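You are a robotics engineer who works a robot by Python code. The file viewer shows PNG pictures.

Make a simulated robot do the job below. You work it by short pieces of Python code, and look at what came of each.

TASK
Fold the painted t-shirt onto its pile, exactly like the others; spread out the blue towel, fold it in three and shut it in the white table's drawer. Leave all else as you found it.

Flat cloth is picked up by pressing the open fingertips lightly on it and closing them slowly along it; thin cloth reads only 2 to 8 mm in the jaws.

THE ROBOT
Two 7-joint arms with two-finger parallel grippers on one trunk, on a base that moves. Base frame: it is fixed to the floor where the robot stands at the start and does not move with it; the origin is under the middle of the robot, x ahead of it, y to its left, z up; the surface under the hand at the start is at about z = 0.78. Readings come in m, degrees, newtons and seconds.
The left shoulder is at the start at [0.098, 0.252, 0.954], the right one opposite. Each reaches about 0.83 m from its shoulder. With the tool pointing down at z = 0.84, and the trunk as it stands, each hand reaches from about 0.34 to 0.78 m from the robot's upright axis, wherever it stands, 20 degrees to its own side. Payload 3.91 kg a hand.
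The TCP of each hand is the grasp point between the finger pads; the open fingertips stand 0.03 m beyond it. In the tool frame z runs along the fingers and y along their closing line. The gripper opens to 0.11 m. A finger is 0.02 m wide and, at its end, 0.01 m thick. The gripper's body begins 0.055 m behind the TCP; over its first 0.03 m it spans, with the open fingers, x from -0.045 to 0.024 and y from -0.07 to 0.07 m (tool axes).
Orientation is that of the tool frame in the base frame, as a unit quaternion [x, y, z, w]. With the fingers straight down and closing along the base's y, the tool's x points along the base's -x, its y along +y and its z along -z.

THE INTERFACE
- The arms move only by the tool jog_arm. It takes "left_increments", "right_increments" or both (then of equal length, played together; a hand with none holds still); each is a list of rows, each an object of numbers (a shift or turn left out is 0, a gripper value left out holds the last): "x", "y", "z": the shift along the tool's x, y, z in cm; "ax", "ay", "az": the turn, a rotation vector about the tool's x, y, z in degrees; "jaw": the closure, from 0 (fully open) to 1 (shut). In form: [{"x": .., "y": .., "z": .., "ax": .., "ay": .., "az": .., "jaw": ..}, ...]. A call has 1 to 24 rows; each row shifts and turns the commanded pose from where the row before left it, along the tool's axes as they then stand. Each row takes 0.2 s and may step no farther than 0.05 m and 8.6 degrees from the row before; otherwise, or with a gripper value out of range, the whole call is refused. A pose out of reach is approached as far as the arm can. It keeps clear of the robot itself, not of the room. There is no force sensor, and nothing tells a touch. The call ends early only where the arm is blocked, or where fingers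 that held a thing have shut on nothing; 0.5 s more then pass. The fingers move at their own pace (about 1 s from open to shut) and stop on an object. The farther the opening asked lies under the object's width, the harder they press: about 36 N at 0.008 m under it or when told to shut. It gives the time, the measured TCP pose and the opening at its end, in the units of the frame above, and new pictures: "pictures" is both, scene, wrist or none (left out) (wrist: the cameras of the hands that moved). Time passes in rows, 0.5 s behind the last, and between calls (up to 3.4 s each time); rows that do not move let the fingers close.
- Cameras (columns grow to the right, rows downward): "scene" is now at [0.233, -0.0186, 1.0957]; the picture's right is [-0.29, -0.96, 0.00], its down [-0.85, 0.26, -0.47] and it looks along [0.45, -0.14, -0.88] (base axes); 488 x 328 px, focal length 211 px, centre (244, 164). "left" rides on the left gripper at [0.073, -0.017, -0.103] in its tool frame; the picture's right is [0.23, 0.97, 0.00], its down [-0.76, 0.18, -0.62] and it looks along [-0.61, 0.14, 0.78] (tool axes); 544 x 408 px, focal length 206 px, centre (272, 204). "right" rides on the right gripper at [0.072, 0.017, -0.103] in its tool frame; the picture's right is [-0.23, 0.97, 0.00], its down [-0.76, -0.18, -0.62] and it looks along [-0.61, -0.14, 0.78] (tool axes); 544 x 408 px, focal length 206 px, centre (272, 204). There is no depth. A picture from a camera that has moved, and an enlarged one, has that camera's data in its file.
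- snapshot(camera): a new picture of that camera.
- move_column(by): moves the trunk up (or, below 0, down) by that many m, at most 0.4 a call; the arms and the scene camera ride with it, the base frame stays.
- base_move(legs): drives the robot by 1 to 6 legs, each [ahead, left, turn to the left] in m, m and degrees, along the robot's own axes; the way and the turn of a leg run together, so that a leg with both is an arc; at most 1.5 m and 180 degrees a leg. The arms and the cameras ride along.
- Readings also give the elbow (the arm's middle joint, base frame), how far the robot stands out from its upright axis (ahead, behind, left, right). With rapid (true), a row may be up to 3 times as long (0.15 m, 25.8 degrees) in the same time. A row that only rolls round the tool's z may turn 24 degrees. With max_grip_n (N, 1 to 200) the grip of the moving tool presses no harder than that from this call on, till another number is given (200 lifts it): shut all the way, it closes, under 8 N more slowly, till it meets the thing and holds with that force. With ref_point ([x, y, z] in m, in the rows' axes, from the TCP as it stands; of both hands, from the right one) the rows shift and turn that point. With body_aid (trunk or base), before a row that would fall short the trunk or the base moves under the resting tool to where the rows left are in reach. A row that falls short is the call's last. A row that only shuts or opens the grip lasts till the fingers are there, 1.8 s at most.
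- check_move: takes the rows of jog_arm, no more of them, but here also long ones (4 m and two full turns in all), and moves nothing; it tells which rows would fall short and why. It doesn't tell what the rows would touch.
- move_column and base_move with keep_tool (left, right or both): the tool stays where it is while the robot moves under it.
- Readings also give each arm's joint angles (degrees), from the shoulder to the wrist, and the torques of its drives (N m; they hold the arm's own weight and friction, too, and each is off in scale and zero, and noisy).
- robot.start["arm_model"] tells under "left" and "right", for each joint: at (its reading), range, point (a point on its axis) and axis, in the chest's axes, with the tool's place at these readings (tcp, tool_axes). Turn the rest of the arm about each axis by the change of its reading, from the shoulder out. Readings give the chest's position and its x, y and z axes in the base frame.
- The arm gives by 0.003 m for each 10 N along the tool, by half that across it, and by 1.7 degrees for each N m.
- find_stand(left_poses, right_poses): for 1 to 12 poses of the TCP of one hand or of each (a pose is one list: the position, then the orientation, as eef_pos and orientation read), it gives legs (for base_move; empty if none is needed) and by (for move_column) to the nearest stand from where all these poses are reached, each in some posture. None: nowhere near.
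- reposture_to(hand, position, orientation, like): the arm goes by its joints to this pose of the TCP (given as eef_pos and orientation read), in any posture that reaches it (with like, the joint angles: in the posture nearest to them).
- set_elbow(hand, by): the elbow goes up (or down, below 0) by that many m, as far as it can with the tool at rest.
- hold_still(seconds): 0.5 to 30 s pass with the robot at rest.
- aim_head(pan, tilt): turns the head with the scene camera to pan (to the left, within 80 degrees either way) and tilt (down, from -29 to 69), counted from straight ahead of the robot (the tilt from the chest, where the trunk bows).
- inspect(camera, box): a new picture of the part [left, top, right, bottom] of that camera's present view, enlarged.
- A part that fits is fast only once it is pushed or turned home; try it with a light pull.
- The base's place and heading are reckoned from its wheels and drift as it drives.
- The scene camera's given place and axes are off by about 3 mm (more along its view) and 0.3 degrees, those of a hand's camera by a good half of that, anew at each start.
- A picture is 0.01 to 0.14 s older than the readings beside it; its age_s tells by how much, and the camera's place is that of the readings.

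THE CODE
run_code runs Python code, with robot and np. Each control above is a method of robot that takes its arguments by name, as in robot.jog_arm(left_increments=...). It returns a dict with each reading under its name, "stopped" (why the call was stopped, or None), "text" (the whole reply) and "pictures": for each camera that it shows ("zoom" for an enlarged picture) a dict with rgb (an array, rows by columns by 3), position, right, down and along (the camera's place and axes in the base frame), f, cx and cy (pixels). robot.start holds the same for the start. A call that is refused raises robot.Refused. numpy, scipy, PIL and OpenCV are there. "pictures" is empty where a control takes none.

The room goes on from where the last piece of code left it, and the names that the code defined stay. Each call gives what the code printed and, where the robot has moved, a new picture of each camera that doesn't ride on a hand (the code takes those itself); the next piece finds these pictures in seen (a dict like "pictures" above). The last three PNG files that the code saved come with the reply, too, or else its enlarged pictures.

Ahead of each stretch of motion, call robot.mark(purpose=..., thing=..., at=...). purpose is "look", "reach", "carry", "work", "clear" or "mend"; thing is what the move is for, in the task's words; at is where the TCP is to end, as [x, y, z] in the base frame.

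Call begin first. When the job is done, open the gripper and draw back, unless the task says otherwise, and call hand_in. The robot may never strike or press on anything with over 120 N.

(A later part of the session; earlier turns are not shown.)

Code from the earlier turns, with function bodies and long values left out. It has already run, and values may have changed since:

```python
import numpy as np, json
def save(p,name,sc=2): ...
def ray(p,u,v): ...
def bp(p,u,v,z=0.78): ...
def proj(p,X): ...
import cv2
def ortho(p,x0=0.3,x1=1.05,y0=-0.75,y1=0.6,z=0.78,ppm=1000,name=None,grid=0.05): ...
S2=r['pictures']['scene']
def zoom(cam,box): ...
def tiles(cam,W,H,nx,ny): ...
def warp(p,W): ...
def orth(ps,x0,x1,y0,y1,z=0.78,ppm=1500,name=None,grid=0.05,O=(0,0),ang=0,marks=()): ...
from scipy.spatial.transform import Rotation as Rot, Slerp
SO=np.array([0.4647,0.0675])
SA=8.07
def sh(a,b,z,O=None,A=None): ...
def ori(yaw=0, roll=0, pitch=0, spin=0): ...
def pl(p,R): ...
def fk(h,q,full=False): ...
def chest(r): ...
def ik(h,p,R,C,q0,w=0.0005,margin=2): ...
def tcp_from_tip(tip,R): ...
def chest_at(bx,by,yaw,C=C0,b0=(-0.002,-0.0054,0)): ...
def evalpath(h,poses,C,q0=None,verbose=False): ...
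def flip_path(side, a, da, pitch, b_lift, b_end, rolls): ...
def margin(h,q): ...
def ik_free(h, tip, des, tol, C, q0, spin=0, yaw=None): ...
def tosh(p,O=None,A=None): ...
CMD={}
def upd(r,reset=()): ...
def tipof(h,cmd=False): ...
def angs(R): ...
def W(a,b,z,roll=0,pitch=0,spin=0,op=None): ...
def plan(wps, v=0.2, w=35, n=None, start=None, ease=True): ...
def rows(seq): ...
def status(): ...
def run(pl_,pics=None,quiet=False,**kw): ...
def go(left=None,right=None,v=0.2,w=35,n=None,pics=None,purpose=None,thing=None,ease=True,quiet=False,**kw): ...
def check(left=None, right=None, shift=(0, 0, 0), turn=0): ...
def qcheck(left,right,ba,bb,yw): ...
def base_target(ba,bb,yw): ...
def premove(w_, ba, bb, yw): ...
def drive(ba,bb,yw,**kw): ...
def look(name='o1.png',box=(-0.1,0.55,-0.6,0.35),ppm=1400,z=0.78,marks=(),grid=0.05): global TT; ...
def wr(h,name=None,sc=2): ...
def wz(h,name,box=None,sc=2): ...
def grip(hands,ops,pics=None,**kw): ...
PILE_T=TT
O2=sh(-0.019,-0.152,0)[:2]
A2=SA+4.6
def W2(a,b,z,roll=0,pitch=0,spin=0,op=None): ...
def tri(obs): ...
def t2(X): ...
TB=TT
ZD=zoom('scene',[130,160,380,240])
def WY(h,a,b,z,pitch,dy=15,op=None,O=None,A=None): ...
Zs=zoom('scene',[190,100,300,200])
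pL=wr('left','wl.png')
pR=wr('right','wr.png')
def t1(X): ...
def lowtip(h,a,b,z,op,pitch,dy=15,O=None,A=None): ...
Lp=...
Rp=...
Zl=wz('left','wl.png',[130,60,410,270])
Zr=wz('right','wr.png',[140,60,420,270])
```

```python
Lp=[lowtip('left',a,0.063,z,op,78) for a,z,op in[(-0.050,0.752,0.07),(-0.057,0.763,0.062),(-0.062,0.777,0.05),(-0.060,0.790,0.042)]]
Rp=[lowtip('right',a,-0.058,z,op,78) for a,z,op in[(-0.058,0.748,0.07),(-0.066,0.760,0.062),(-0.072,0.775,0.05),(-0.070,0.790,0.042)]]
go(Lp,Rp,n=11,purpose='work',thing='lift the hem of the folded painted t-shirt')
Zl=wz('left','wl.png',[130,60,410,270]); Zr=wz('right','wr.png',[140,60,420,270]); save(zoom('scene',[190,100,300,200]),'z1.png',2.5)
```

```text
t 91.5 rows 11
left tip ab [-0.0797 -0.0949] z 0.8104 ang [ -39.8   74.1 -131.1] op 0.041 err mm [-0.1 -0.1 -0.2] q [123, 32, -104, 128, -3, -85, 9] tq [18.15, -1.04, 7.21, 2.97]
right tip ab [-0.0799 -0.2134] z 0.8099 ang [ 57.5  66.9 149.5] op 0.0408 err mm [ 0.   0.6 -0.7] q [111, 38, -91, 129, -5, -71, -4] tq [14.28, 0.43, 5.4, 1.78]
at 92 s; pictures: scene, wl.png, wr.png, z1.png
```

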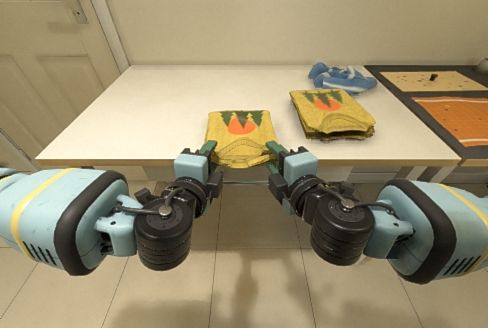

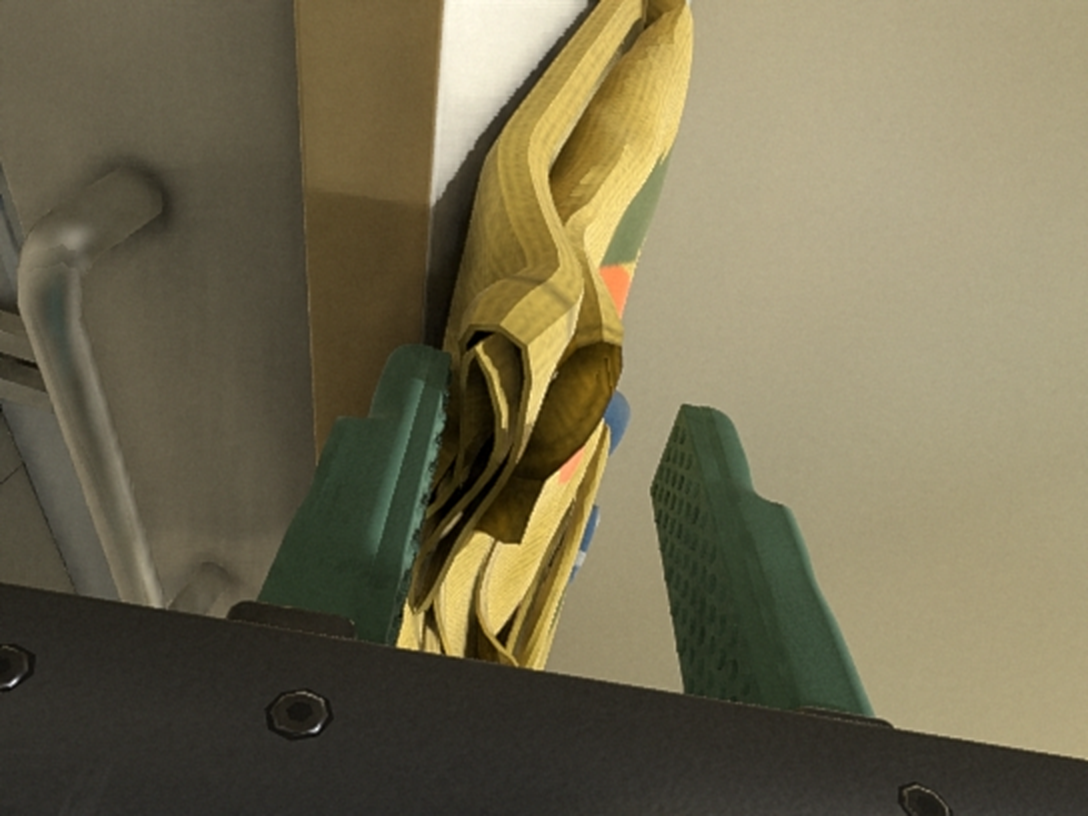

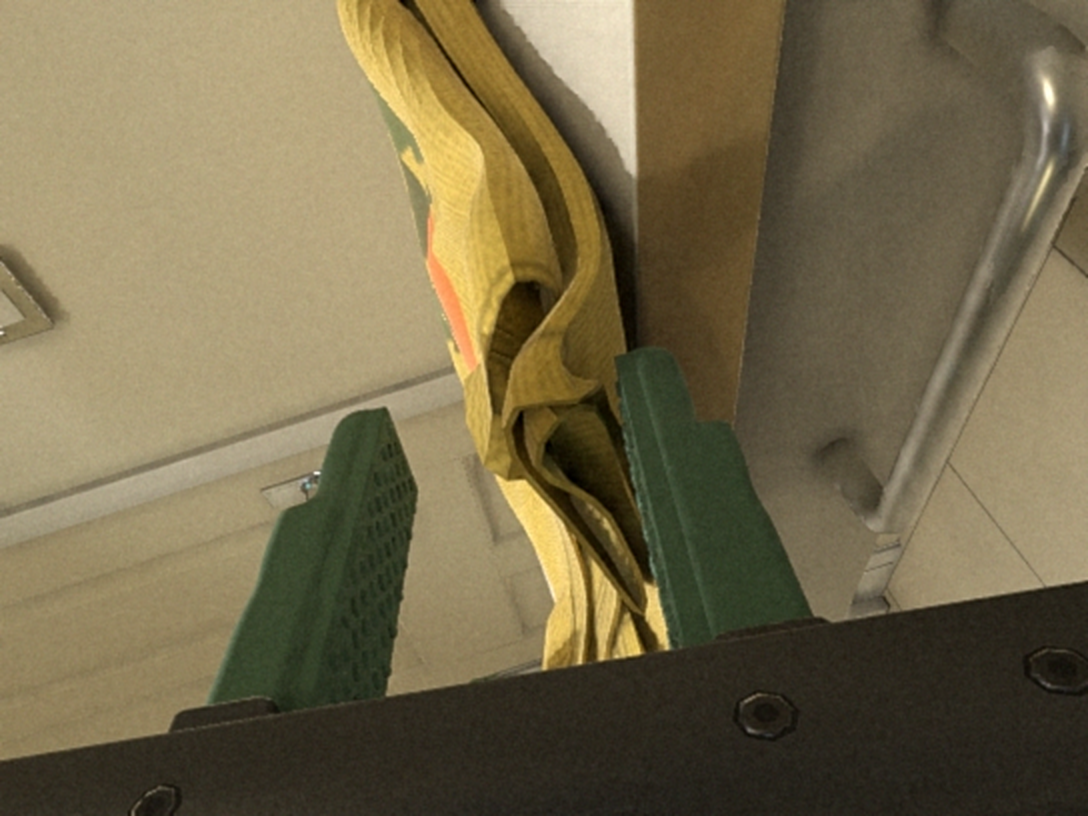

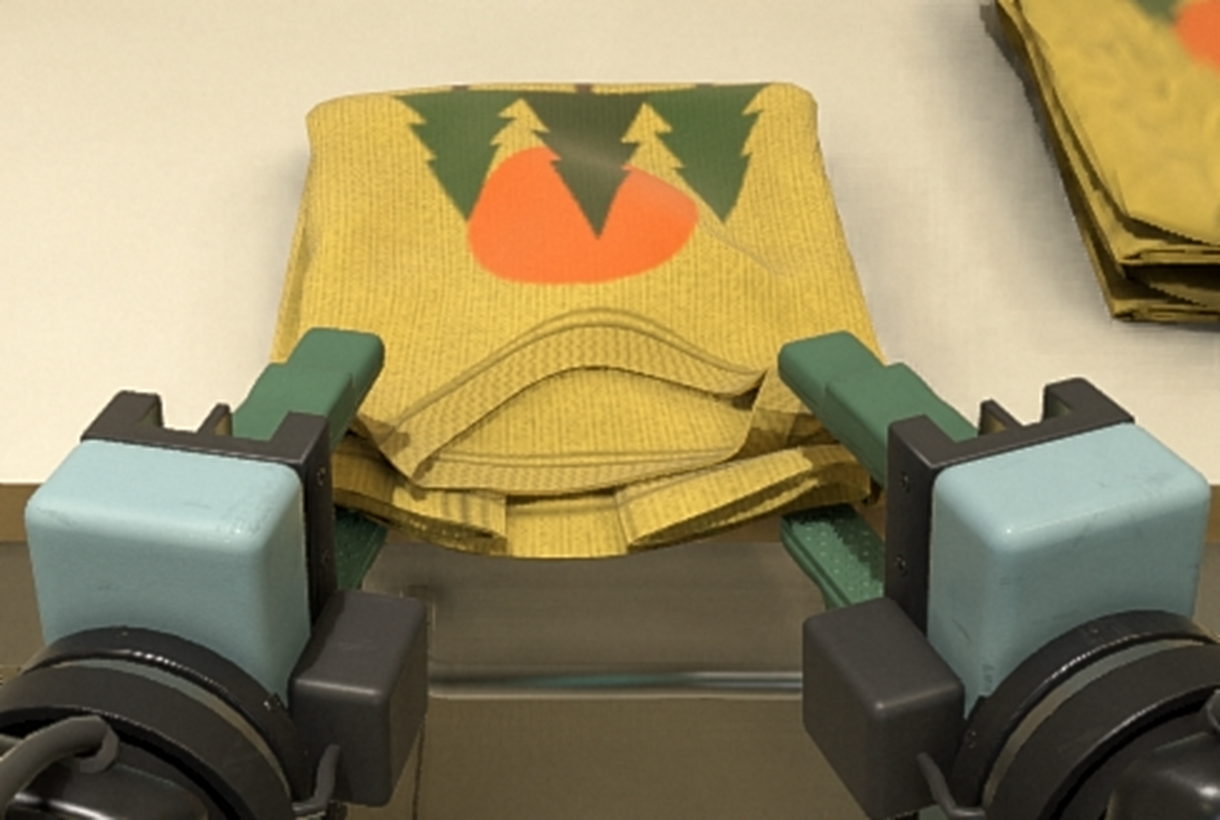

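```python
Lp=[lowtip('left',-0.067,0.064,0.792,0.042,89)]
Rp=[lowtip('right',-0.080,-0.059,0.792,0.042,89)]
r=check(Lp,Rp)
go(Lp,Rp,n=4,purpose='work',thing='level the hem of the folded painted t-shirt')
Zl=wz('left','wl.png',[130,60,410,270]); Zr=wz('right','wr.png',[140,60,420,270]); save(zoom('scene',[190,100,300,200]),'z1.png',2.5)
```

```text
every row is in reach
t 93.1 rows 4
left tip ab [-0.091  -0.0937] z 0.8125 ang [ -84.2   79.7 -174.3] op 0.041 err mm [-0.4 -0.1 -0.5] q [119, 31, -109, 128, -20, -90, 13] tq [17.8, -0.88, 6.95, 4.09]
right tip ab [-0.0935 -0.217 ] z 0.8124 ang [ 86.8  70.2 176.9] op 0.0408 err mm [ 0.2  0.1 -0.6] q [105, 39, -94, 129, -25, -72, 2] tq [12.69, 0.33, 5.05, 2.02]
at 93 s; pictures: scene, wl.png, wr.png, z1.png
```

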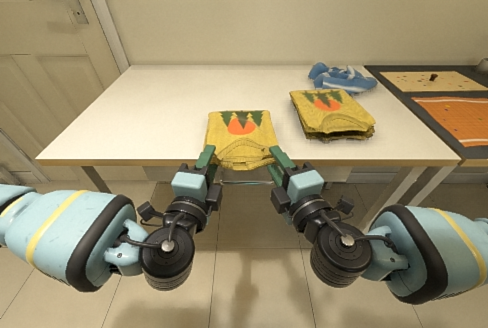

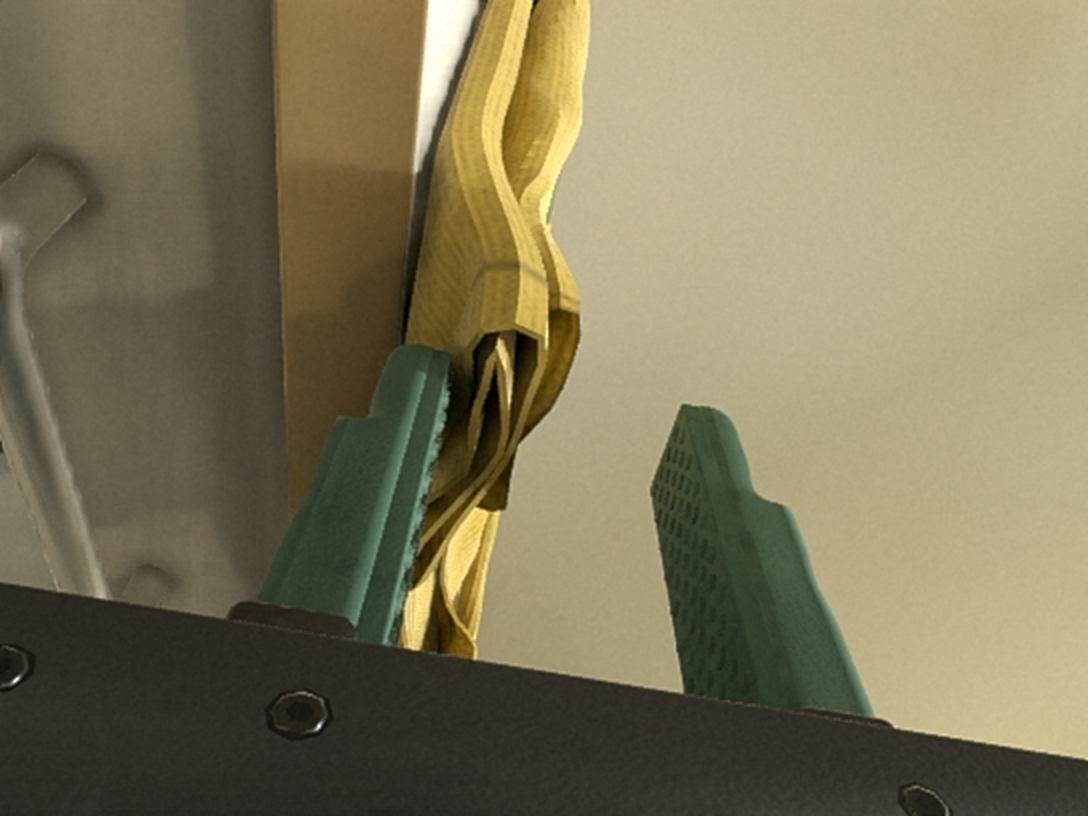

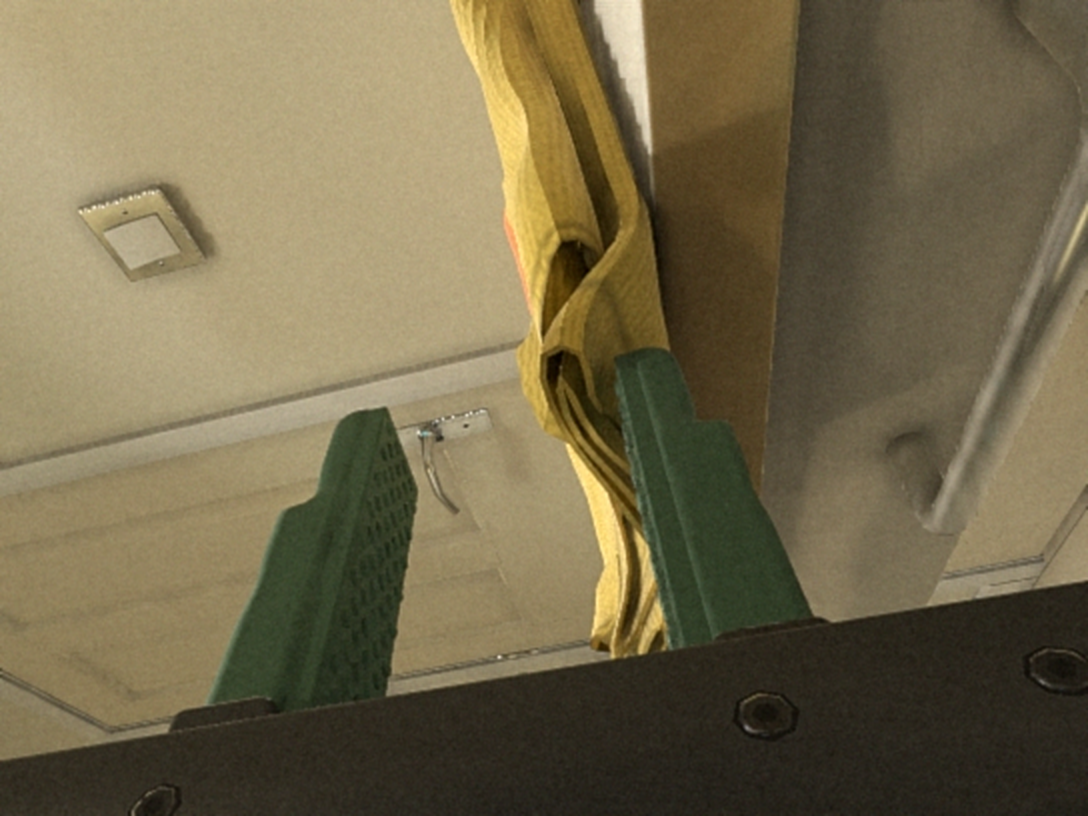

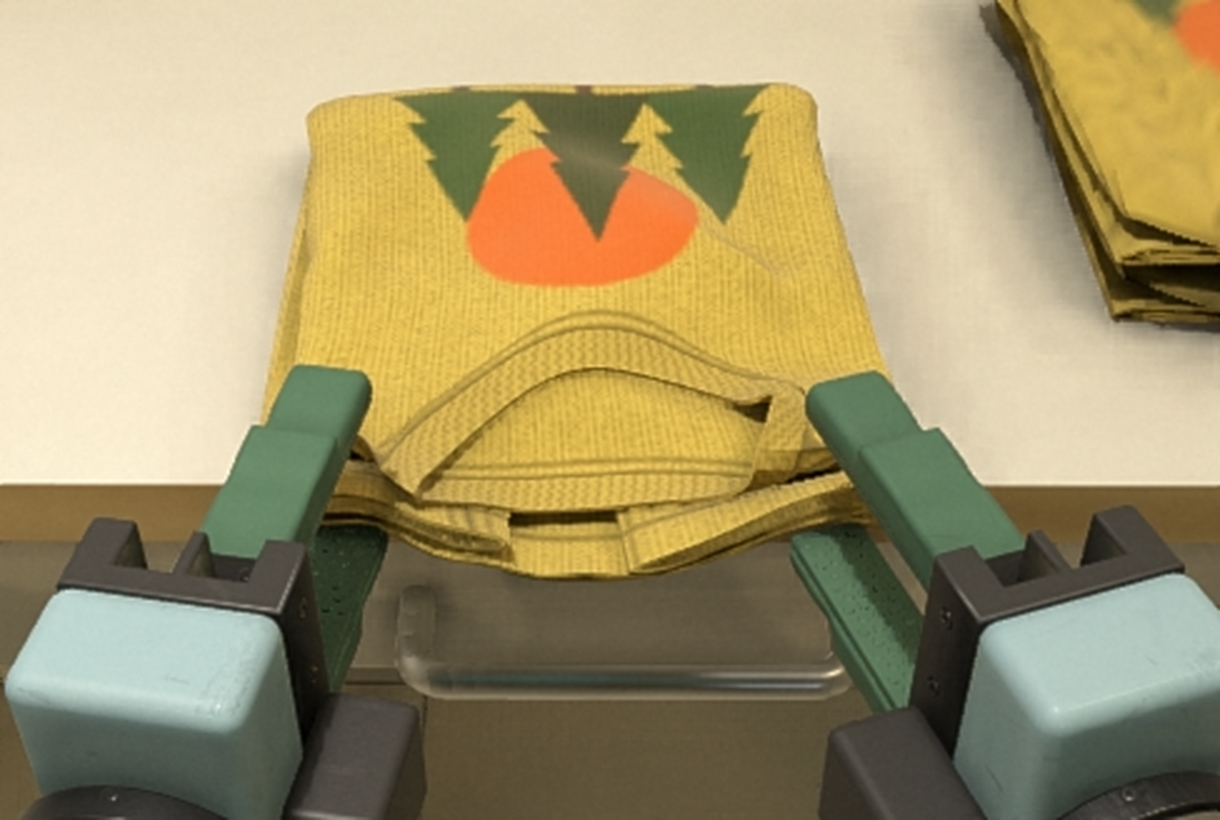

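```python
Lp=[lowtip('left',-0.052,0.064,0.7945,0.042,89),lowtip('left',-0.037,0.063,0.7955,0.042,89)]
Rp=[lowtip('right',-0.060,-0.060,0.7945,0.042,89),lowtip('right',-0.041,-0.060,0.7955,0.042,89)]
go(Lp,Rp,n=6,purpose='reach',thing='folded painted t-shirt (open end)')
Zl=wz('left','wl.png',[130,60,410,270]); Zr=wz('right','wr.png',[140,60,420,270]); save(zoom('scene',[190,100,300,200]),'z1.png',2.5)
```

```text
t 94.6 rows 6
left tip ab [-0.0603 -0.0924] z 0.8159 ang [ -84.6   79.6 -174.7] op 0.041 err mm [ 0.3 -0.1 -0.6] q [120, 32, -107, 123, -18, -84, 14] tq [18.38, -1.37, 6.87, 3.33]
right tip ab [-0.0542 -0.2143] z 0.8160 ang [ 86.8  70.2 176.9] op 0.0408 err mm [ 0.4  0.7 -0.5] q [108, 38, -93, 122, -22, -66, 4] tq [14.54, 0.18, 5.48, 2.36]
at 95 s; pictures: scene, wl.png, wr.png, z1.png
```

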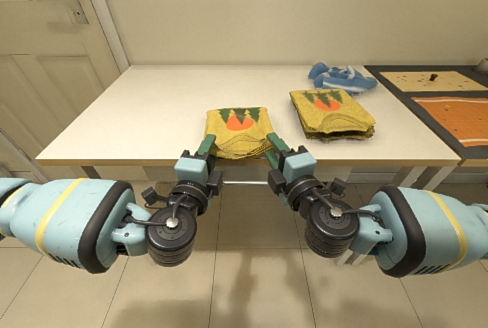

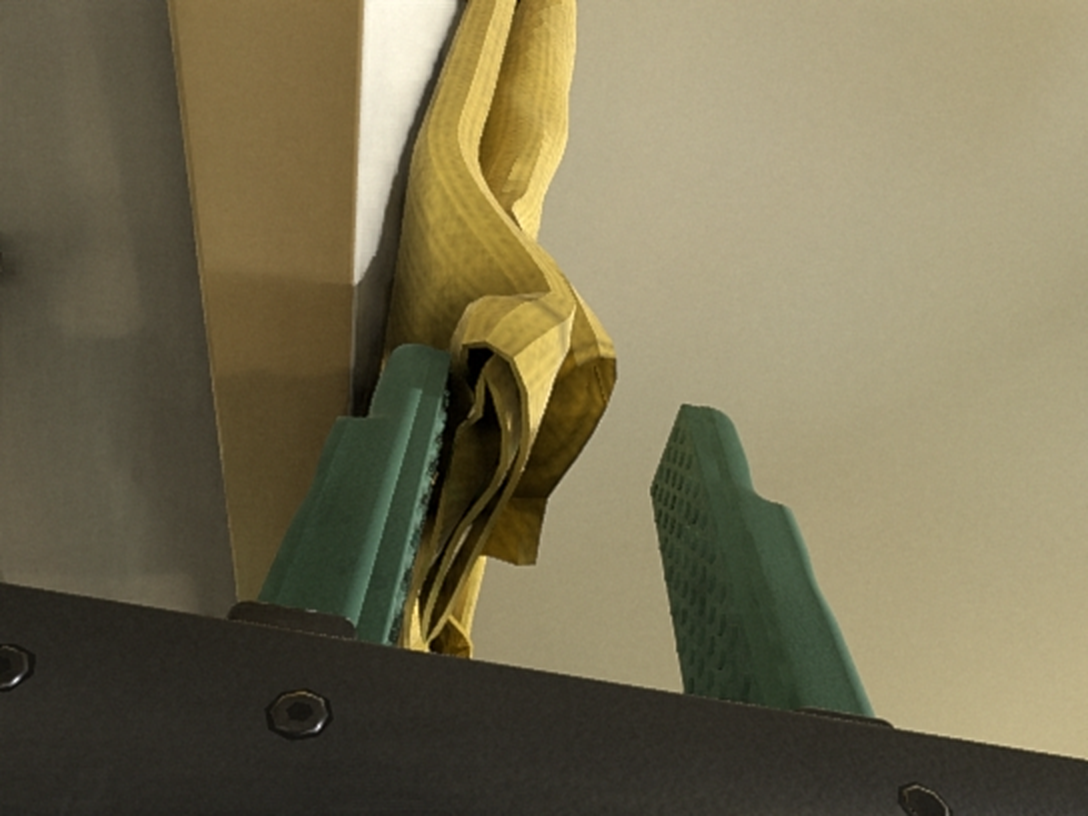

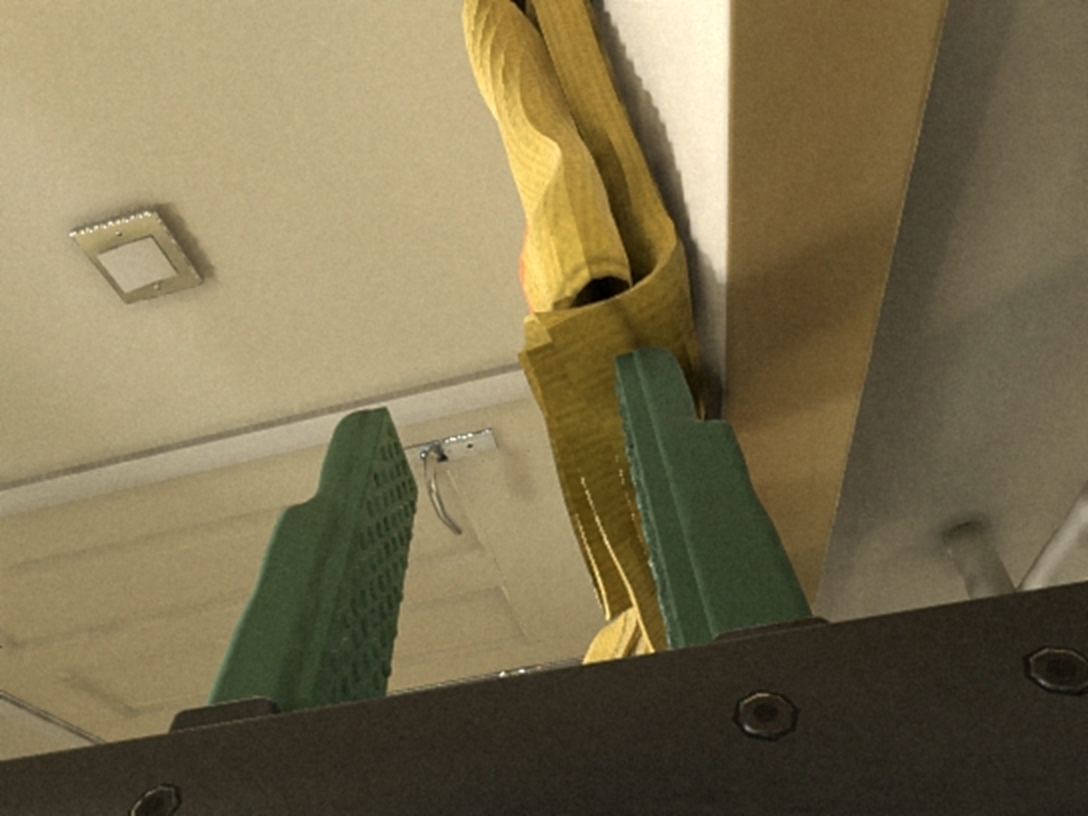

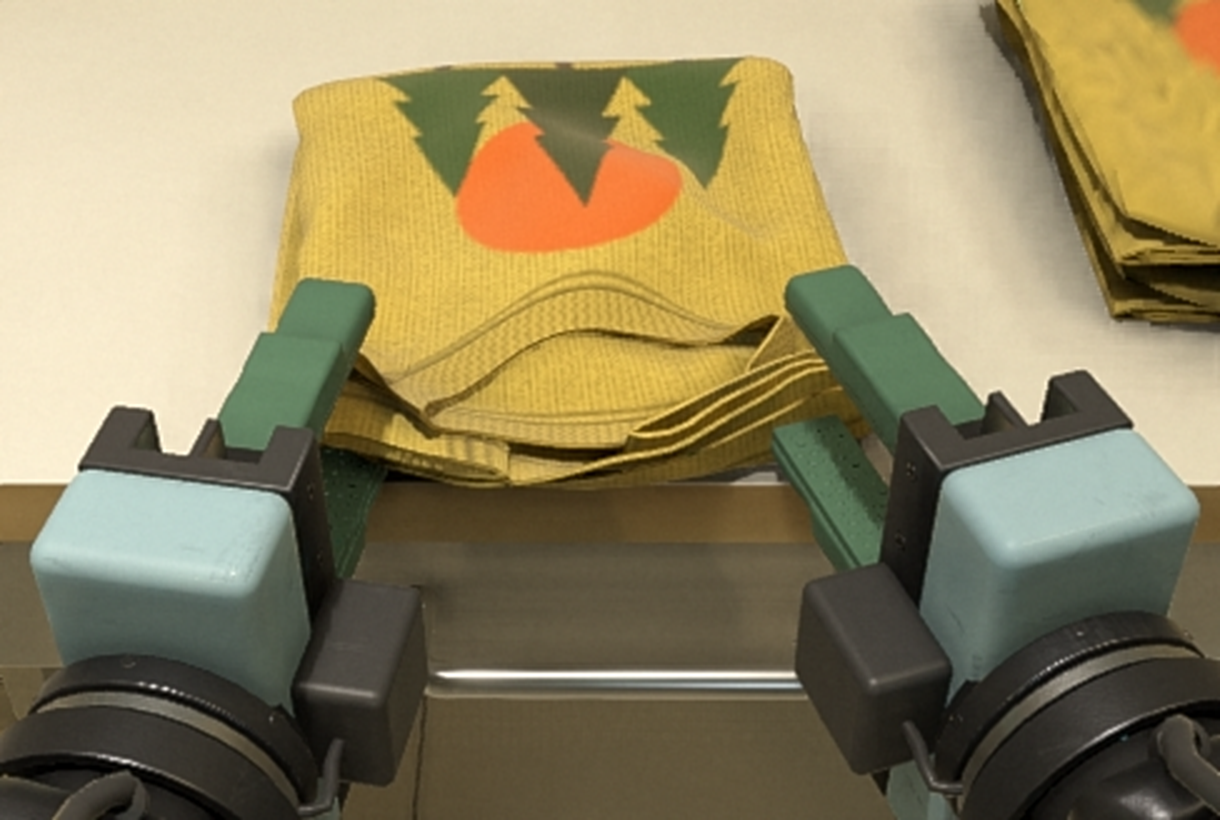

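```python
def lowpose(h,low,R,op):
    y=R.apply([0,1,0]); s=1 if h=='left' else -1
    # direction from lower(near) finger to upper(far) finger
    return (np.asarray(low)+s*y*op/2,R,op)
for h in('left','right'): print(h,CMD[h][1].apply([0,1,0]).round(2))
def swing(h,low0,low1,R1,op0,op1,k=6):
    Rs=Slerp([0,1],Rot.concatenate([CMD[h][1],R1])); return [lowpose(h,low0+(low1-low0)*s**2,Rs(s),op0+(op1-op0)*s) for s in np.linspace(0,1,k+1)[1:]]
Lp=swing('left',sh(-0.037,0.063,0.7955,O2,A2),sh(-0.035,0.063,0.7885,O2,A2),ori(A2,-12,22,-90),0.042,0.038)
Rp=swing('right',sh(-0.041,-0.060,0.7955,O2,A2),sh(-0.039,-0.060,0.7885,O2,A2),ori(A2,12,22,90),0.042,0.038)
print([t2(w[0]) for w in Lp]); print([t2(w[0]) for w in Rp])
r=check(Lp,Rp)
```

```text
left [ 0.02 -0.    1.  ]
right [-0.02 -0.01 -1.  ]
[array([-0.0326,  0.0631,  0.8155]), array([-0.0287,  0.0633,  0.8134]), array([-0.0251,  0.0635,  0.8102]), array([-0.022 ,  0.0638,  0.806 ]), array([-0.0194,  0.0642,  0.8011]), array([-0.0174,  0.0645,  0.7955])]
[array([-0.0366, -0.0601,  0.8155]), array([-0.0327, -0.0603,  0.8134]), array([-0.0291, -0.0605,  0.8102]), array([-0.026 , -0.0608,  0.806 ]), array([-0.0234, -0.0612,  0.8011]), array([-0.0214, -0.0615,  0.7955])]
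every row is in reach
at 95 s; pictures: scene
```

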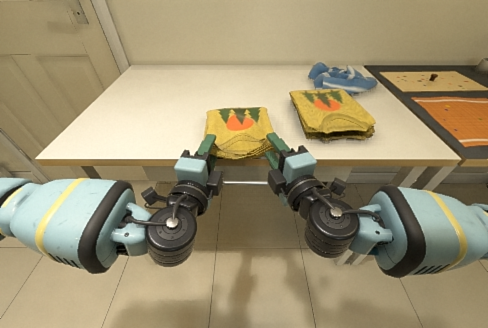

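```python
go(Lp,Rp,v=0.1,w=32,purpose='mend',thing='grip the open end of the folded painted t-shirt')
Zl=wz('left','wl.png',[130,60,410,270]); Zr=wz('right','wr.png',[140,60,420,270]); save(zoom('scene',[190,100,300,200]),'z1.png',2.5)
```

```text
t 97.8 rows 12
left tip ab [-0.0421 -0.0895] z 0.7959 ang [-10.2  22.9 -85.1] op 0.0379 err mm [-0.6 -0.4  0.4] q [131, 27, -86, 96, 75, -77, -13] tq [21.03, -1.33, 7.75, 0.86]
right tip ab [-0.0349 -0.2141] z 0.7959 ang [13.6 20.8 94.7] op 0.0379 err mm [0.4 1.  0.5] q [127, 26, -81, 92, 75, -78, -25] tq [17.71, 0.51, 5.88, -0.29]
at 98 s; pictures: scene, wl.png, wr.png, z1.png
```

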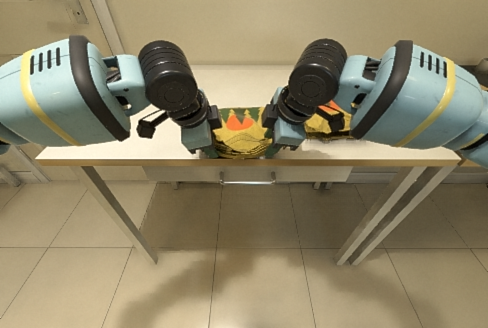

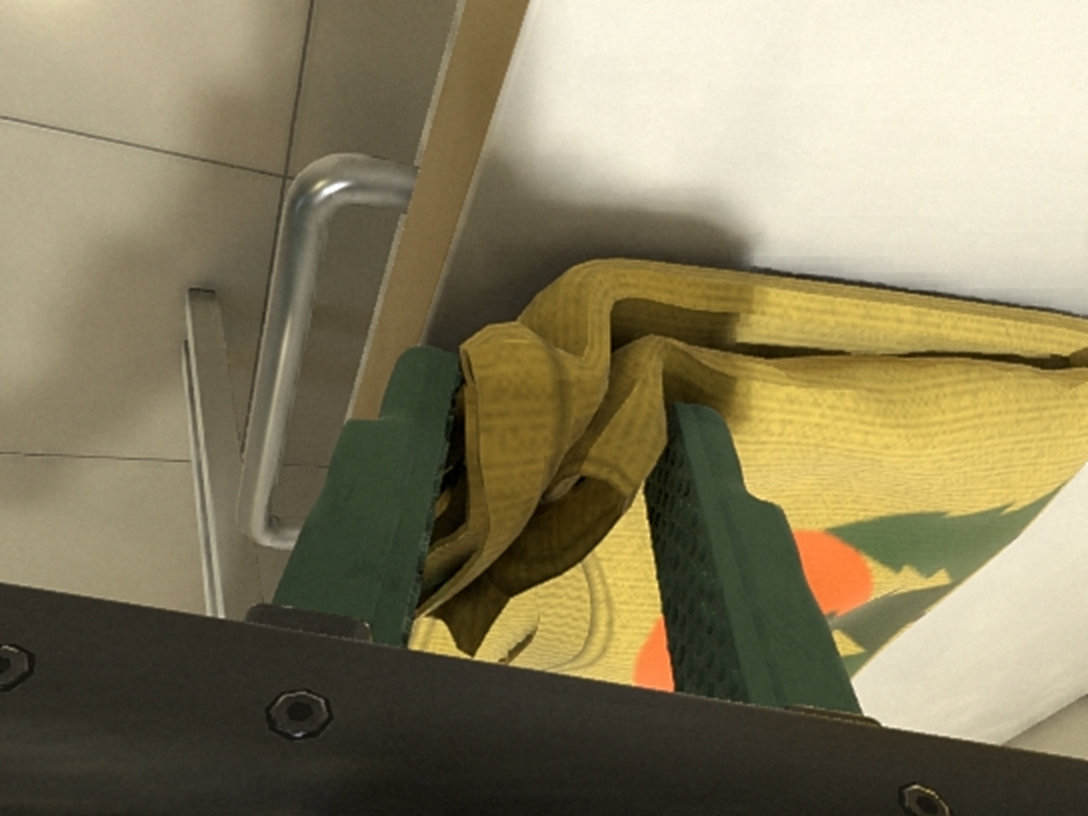

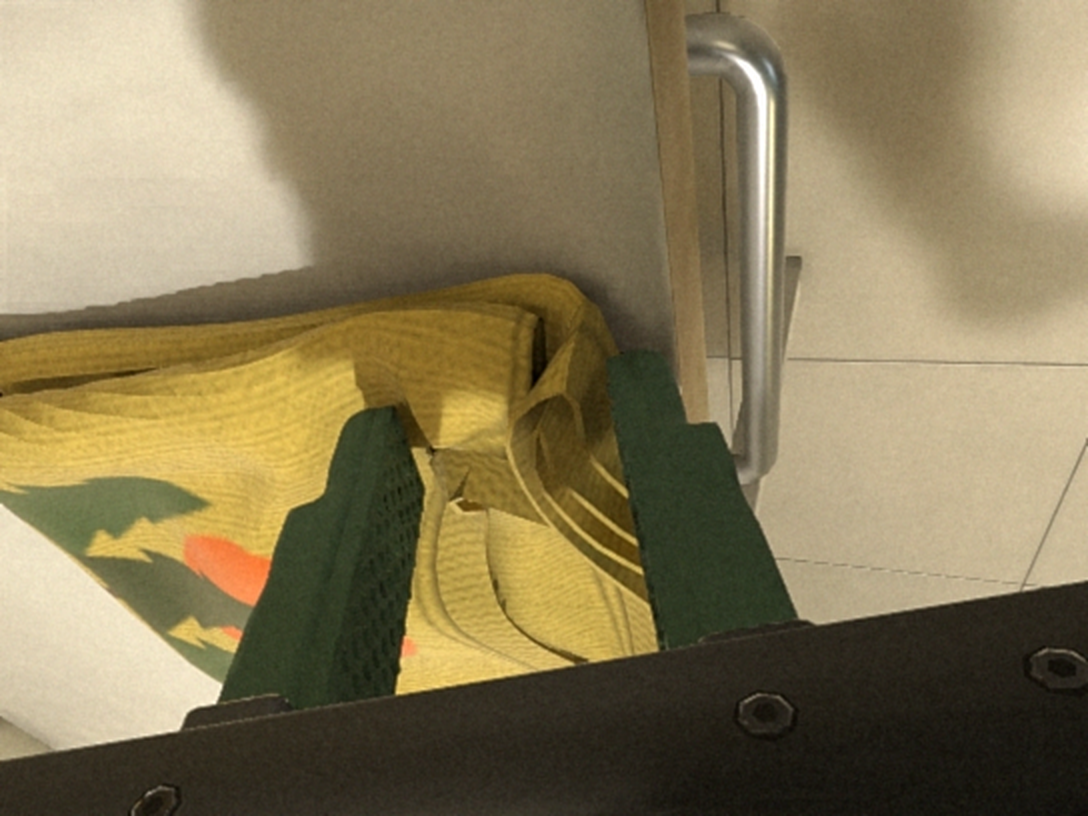

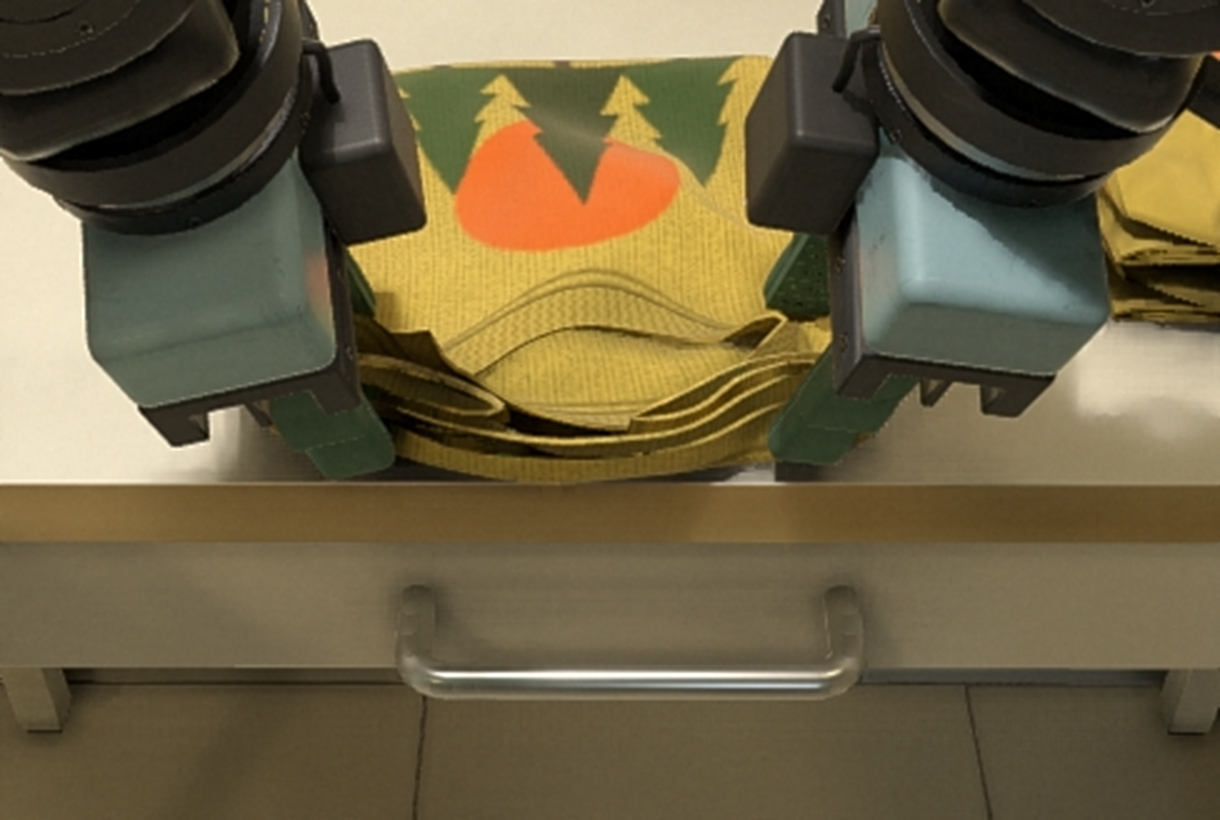

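```python
def lp(h,a,z,roll,pitch,op,b): 
    s=1 if h=='left' else -1
    return lowpose(h,sh(a,b,z,O2,A2),ori(A2,-s*roll,pitch,-s*90),op)
Lp=[lp('left',-0.034,0.788,12,18,0.038,0.063),lp('left',-0.029,0.788,12,18,0.022,0.063),lp('left',-0.024,0.788,12,18,0.0,0.063)]
Rp=[lp('right',-0.039,0.7865,12,7,0.04,-0.06),lp('right',-0.037,0.787,12,8,0.022,-0.06),lp('right',-0.031,0.7875,12,10,0.0,-0.06)]
r=check(Lp,Rp)
go(Lp,Rp,n=12,w=60,purpose='work',thing='grip the open end of the folded painted t-shirt')
Zl=wz('left','wl.png',[130,60,410,270]); Zr=wz('right','wr.png',[140,60,420,270]); save(zoom('scene',[190,100,300,200]),'z1.png',2.5)
```

```text
every row is in reach
t 100.7 rows 12
left tip ab [-0.0475 -0.0907] z 0.7899 ang [-10.8  19.  -85.3] op 0.0082 err mm [0.4 0.5 1.9] q [130, 27, -86, 94, 78, -78, -16] tq [18.66, -1.08, 5.96, 2.66]
right tip ab [-0.0443 -0.2137] z 0.7886 ang [12.8  8.9 94.7] op 0.007 err mm [0.7 0.7 1.1] q [126, 22, -79, 83, 86, -84, -34] tq [16.85, 0.42, 4.61, 0.53]
at 101 s; pictures: scene, wl.png, wr.png, z1.png
```

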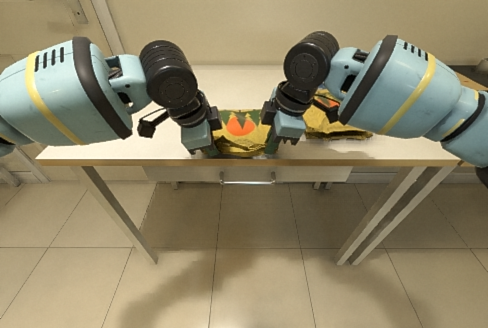

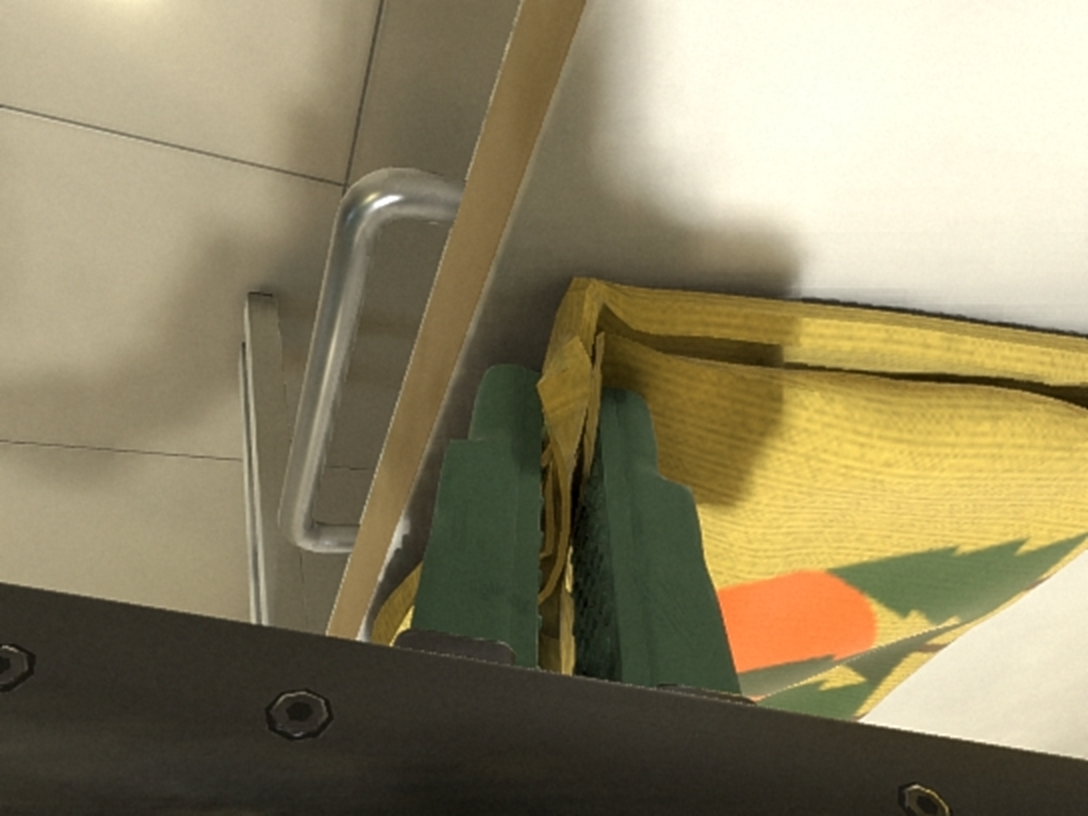

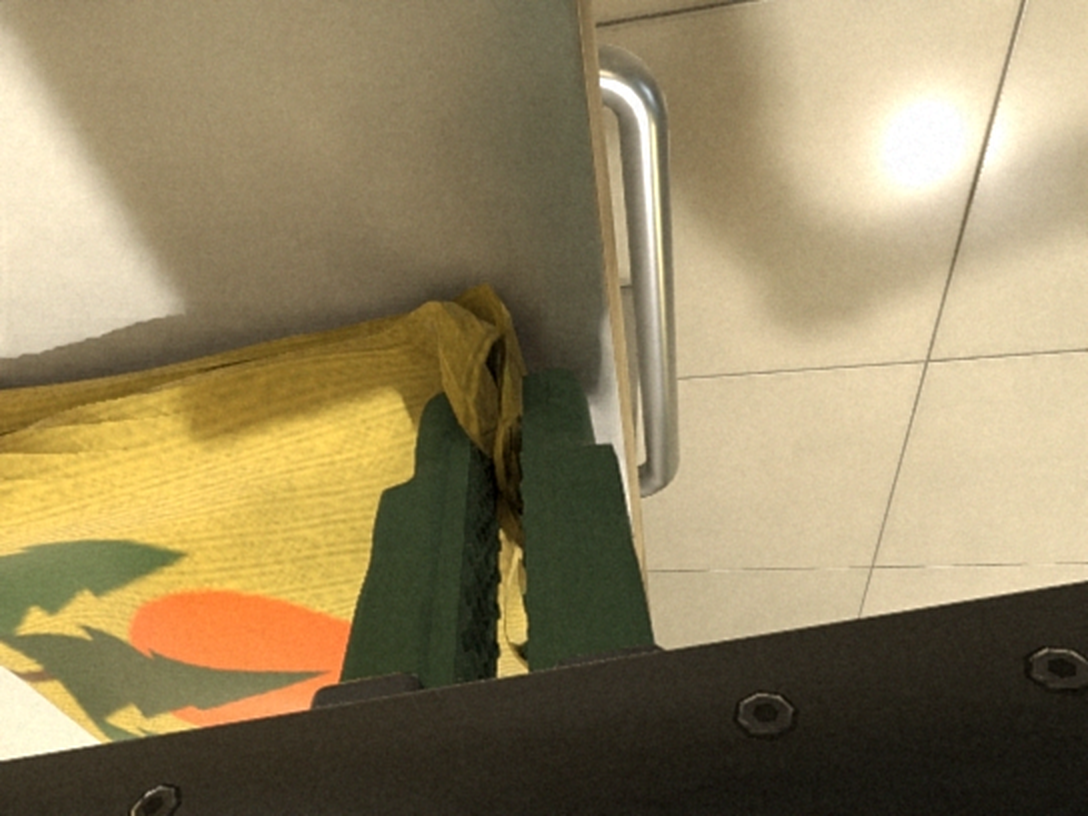

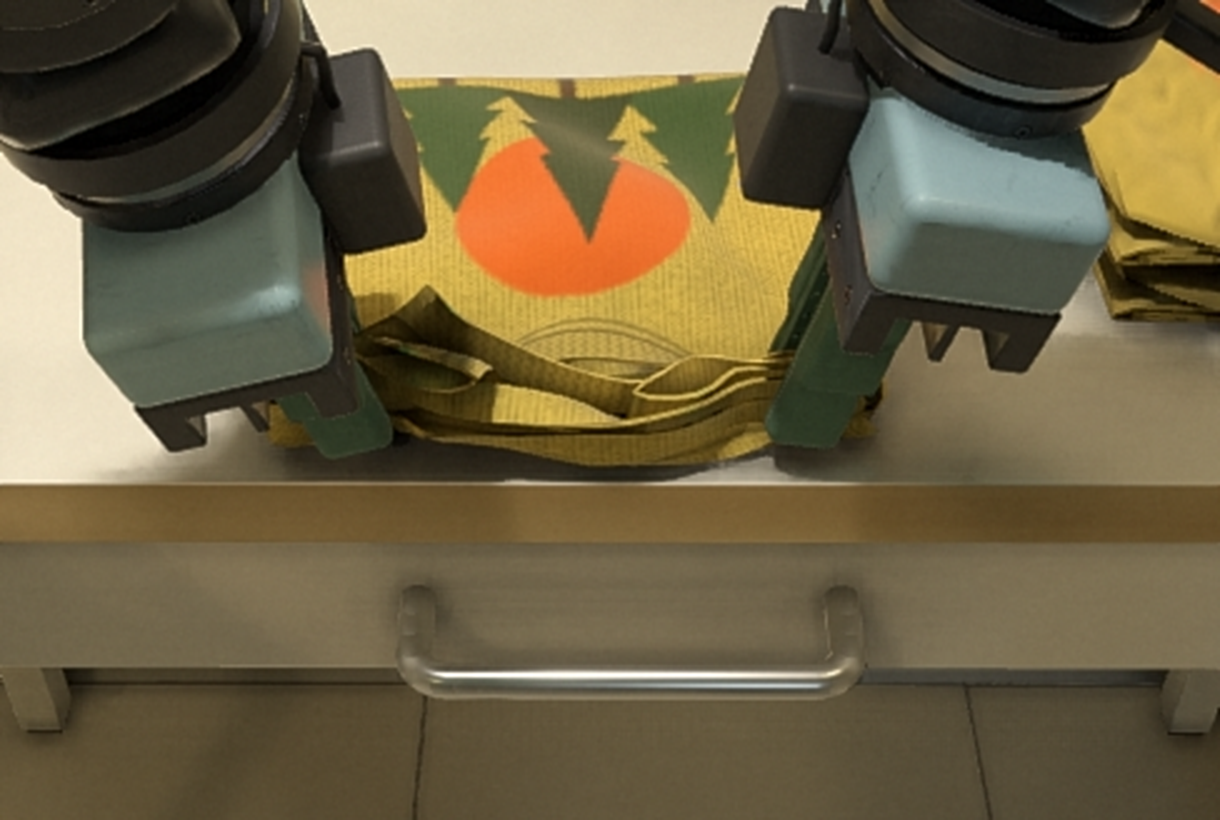

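```python
def suncent(T,z):
    I=np.asarray(orth(T,0.0,0.3,-0.52,-0.28,z=z,ppm=2000,grid=0,O=SO,ang=SA)).astype(int)
    m=(I[...,0]>140)&(I[...,1]<0.58*I[...,0])&(I[...,2]<0.4*I[...,0])
    n,lab,st,ce=cv2.connectedComponentsWithStats(m.astype('uint8')); k=1+np.argmax(st[1:,4]); x,y,w,h,_=st[k]
    return np.array([0.3-(y+h)/2000,-0.28-(x+w/2)/2000,w/2000]).round(4)
for z in (0.805,0.81,0.815,0.82,0.825): print(z,suncent(PILE_T,z),suncent(TT,z),suncent(TB,z))
orth(PILE_T,-0.05,0.3,-0.55,-0.25,z=0.815,ppm=3000,name='o1.png',O=SO,ang=SA,grid=0.02)
orth(TT,-0.05,0.3,-0.55,-0.25,z=0.815,ppm=3000,name='o2.png',O=SO,ang=SA,grid=0.02)
```

```text
0.805 [ 0.0935 -0.4022  0.0755] [ 0.103 -0.397  0.072] [ 0.0995 -0.3982  0.0735]
0.81 [ 0.0895 -0.3972  0.0745] [ 0.095  -0.3933  0.0705] [ 0.0925 -0.3943  0.0725]
0.815 [ 0.0855 -0.3928  0.0735] [ 0.0865 -0.3893  0.0695] [ 0.0855 -0.3903  0.0715]
0.82 [ 0.0815 -0.388   0.072 ] [ 0.078  -0.3855  0.068 ] [ 0.078  -0.3865  0.07  ]
0.825 [ 0.0775 -0.3833  0.0705] [ 0.0695 -0.3818  0.0675] [ 0.071  -0.3825  0.069 ]
at 101 s; pictures: o1.png, o2.png
```

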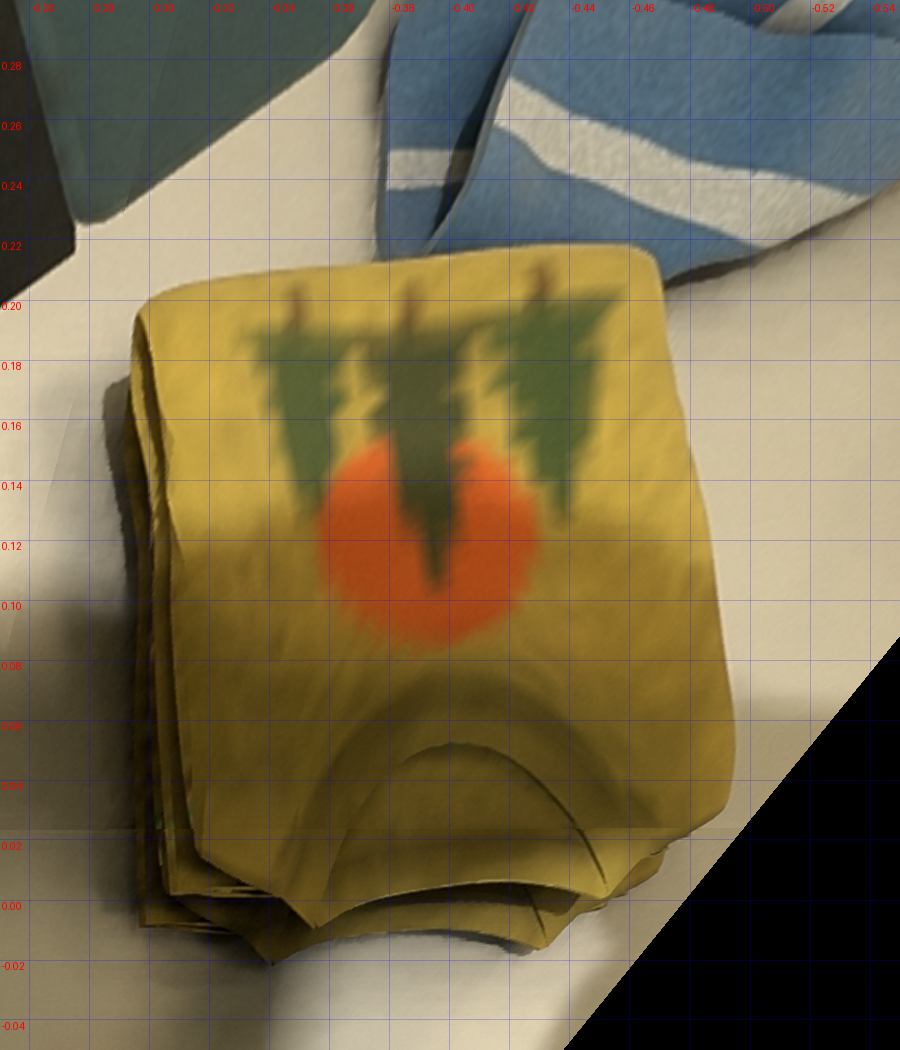

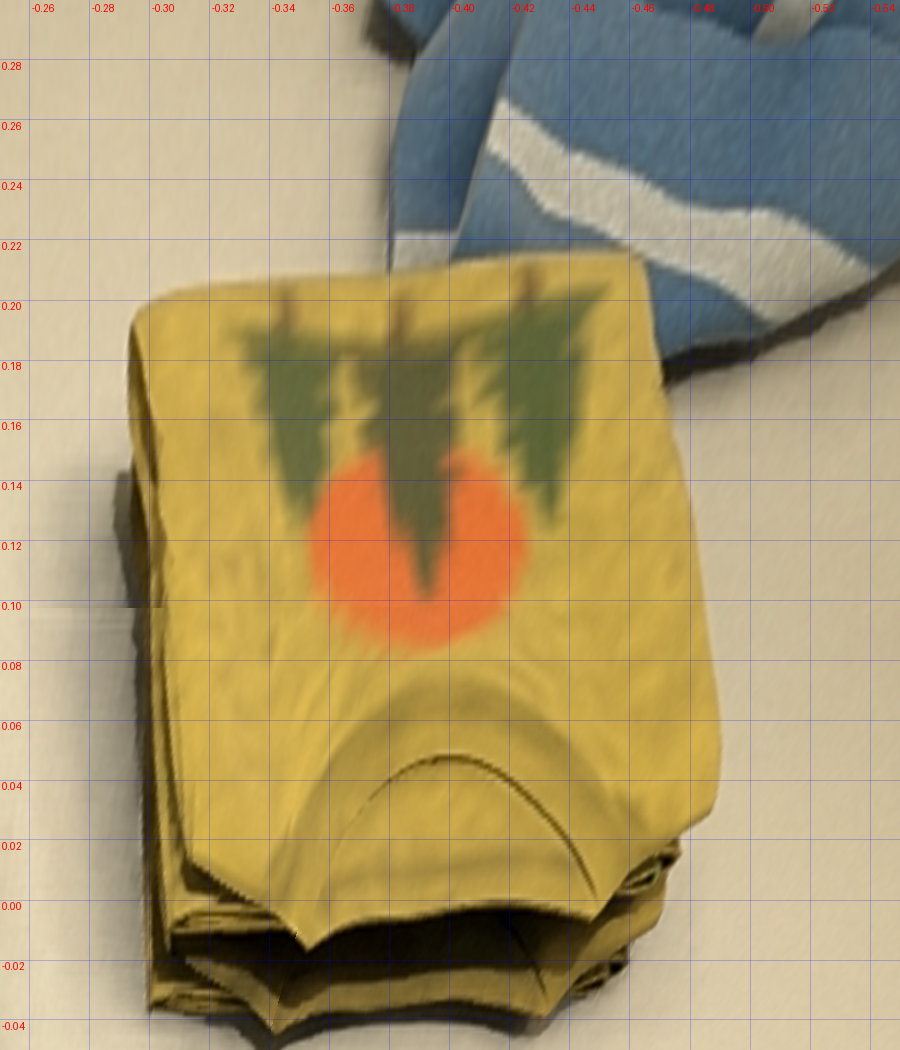

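```python
print('stool legs',t1(bp(S2,371,238,0)),t1(bp(S2,355,208,0)))
O3=sh(0.019,-0.400,0)[:2]; A3=SA+5.5
def W3(a,b,z,roll=0,pitch=0,spin=0,op=None): return (sh(a,b,z,O3,A3),ori(A3,roll,pitch,spin),op)
Lp=[W2(-0.018,0.063,0.82,-12,24,-90),W2(0.04,0.063,0.915,-14,36,-90),W2(0.125,0.063,1.035,-15,45,-90)]
Rp=[W2(-0.024,-0.060,0.82,12,18,90),W2(0.036,-0.061,0.915,14,35,90),W2(0.122,-0.062,1.035,15,45,90)]
r=check(Lp,Rp)
if 'every row' in r['text']:
    go(Lp,Rp,v=0.13,w=25,purpose='carry',thing='folded painted t-shirt to its pile')
    wr('left','wl.png'); wr('right','wr.png'); save(robot.snapshot(camera='scene')['pictures']['scene'],'s.png',2.5)
```

```text
stool legs [-0.5776 -1.3662  0.    ] [-0.4683 -1.6428  0.    ]
every row is in reach
t 104.0 rows 13
left tip ab [ 0.1006 -0.0793] z 1.0345 ang [-10.4  46.  -83.7] op 0.0077 err mm [ 0.  -0.1 -0.5] q [148, 14, -80, 59, 71, -74, -32] tq [23.39, -0.14, 5.87, 1.22]
right tip ab [ 0.1083 -0.2035] z 1.0340 ang [19.5 43.6 96.3] op 0.0065 err mm [ 0.6  0.6 -1. ] q [145, 10, -74, 53, 72, -72, -43] tq [20.12, 0.74, 4.08, -0.12]
at 108 s; pictures: scene, wl.png, wr.png, s.png
```

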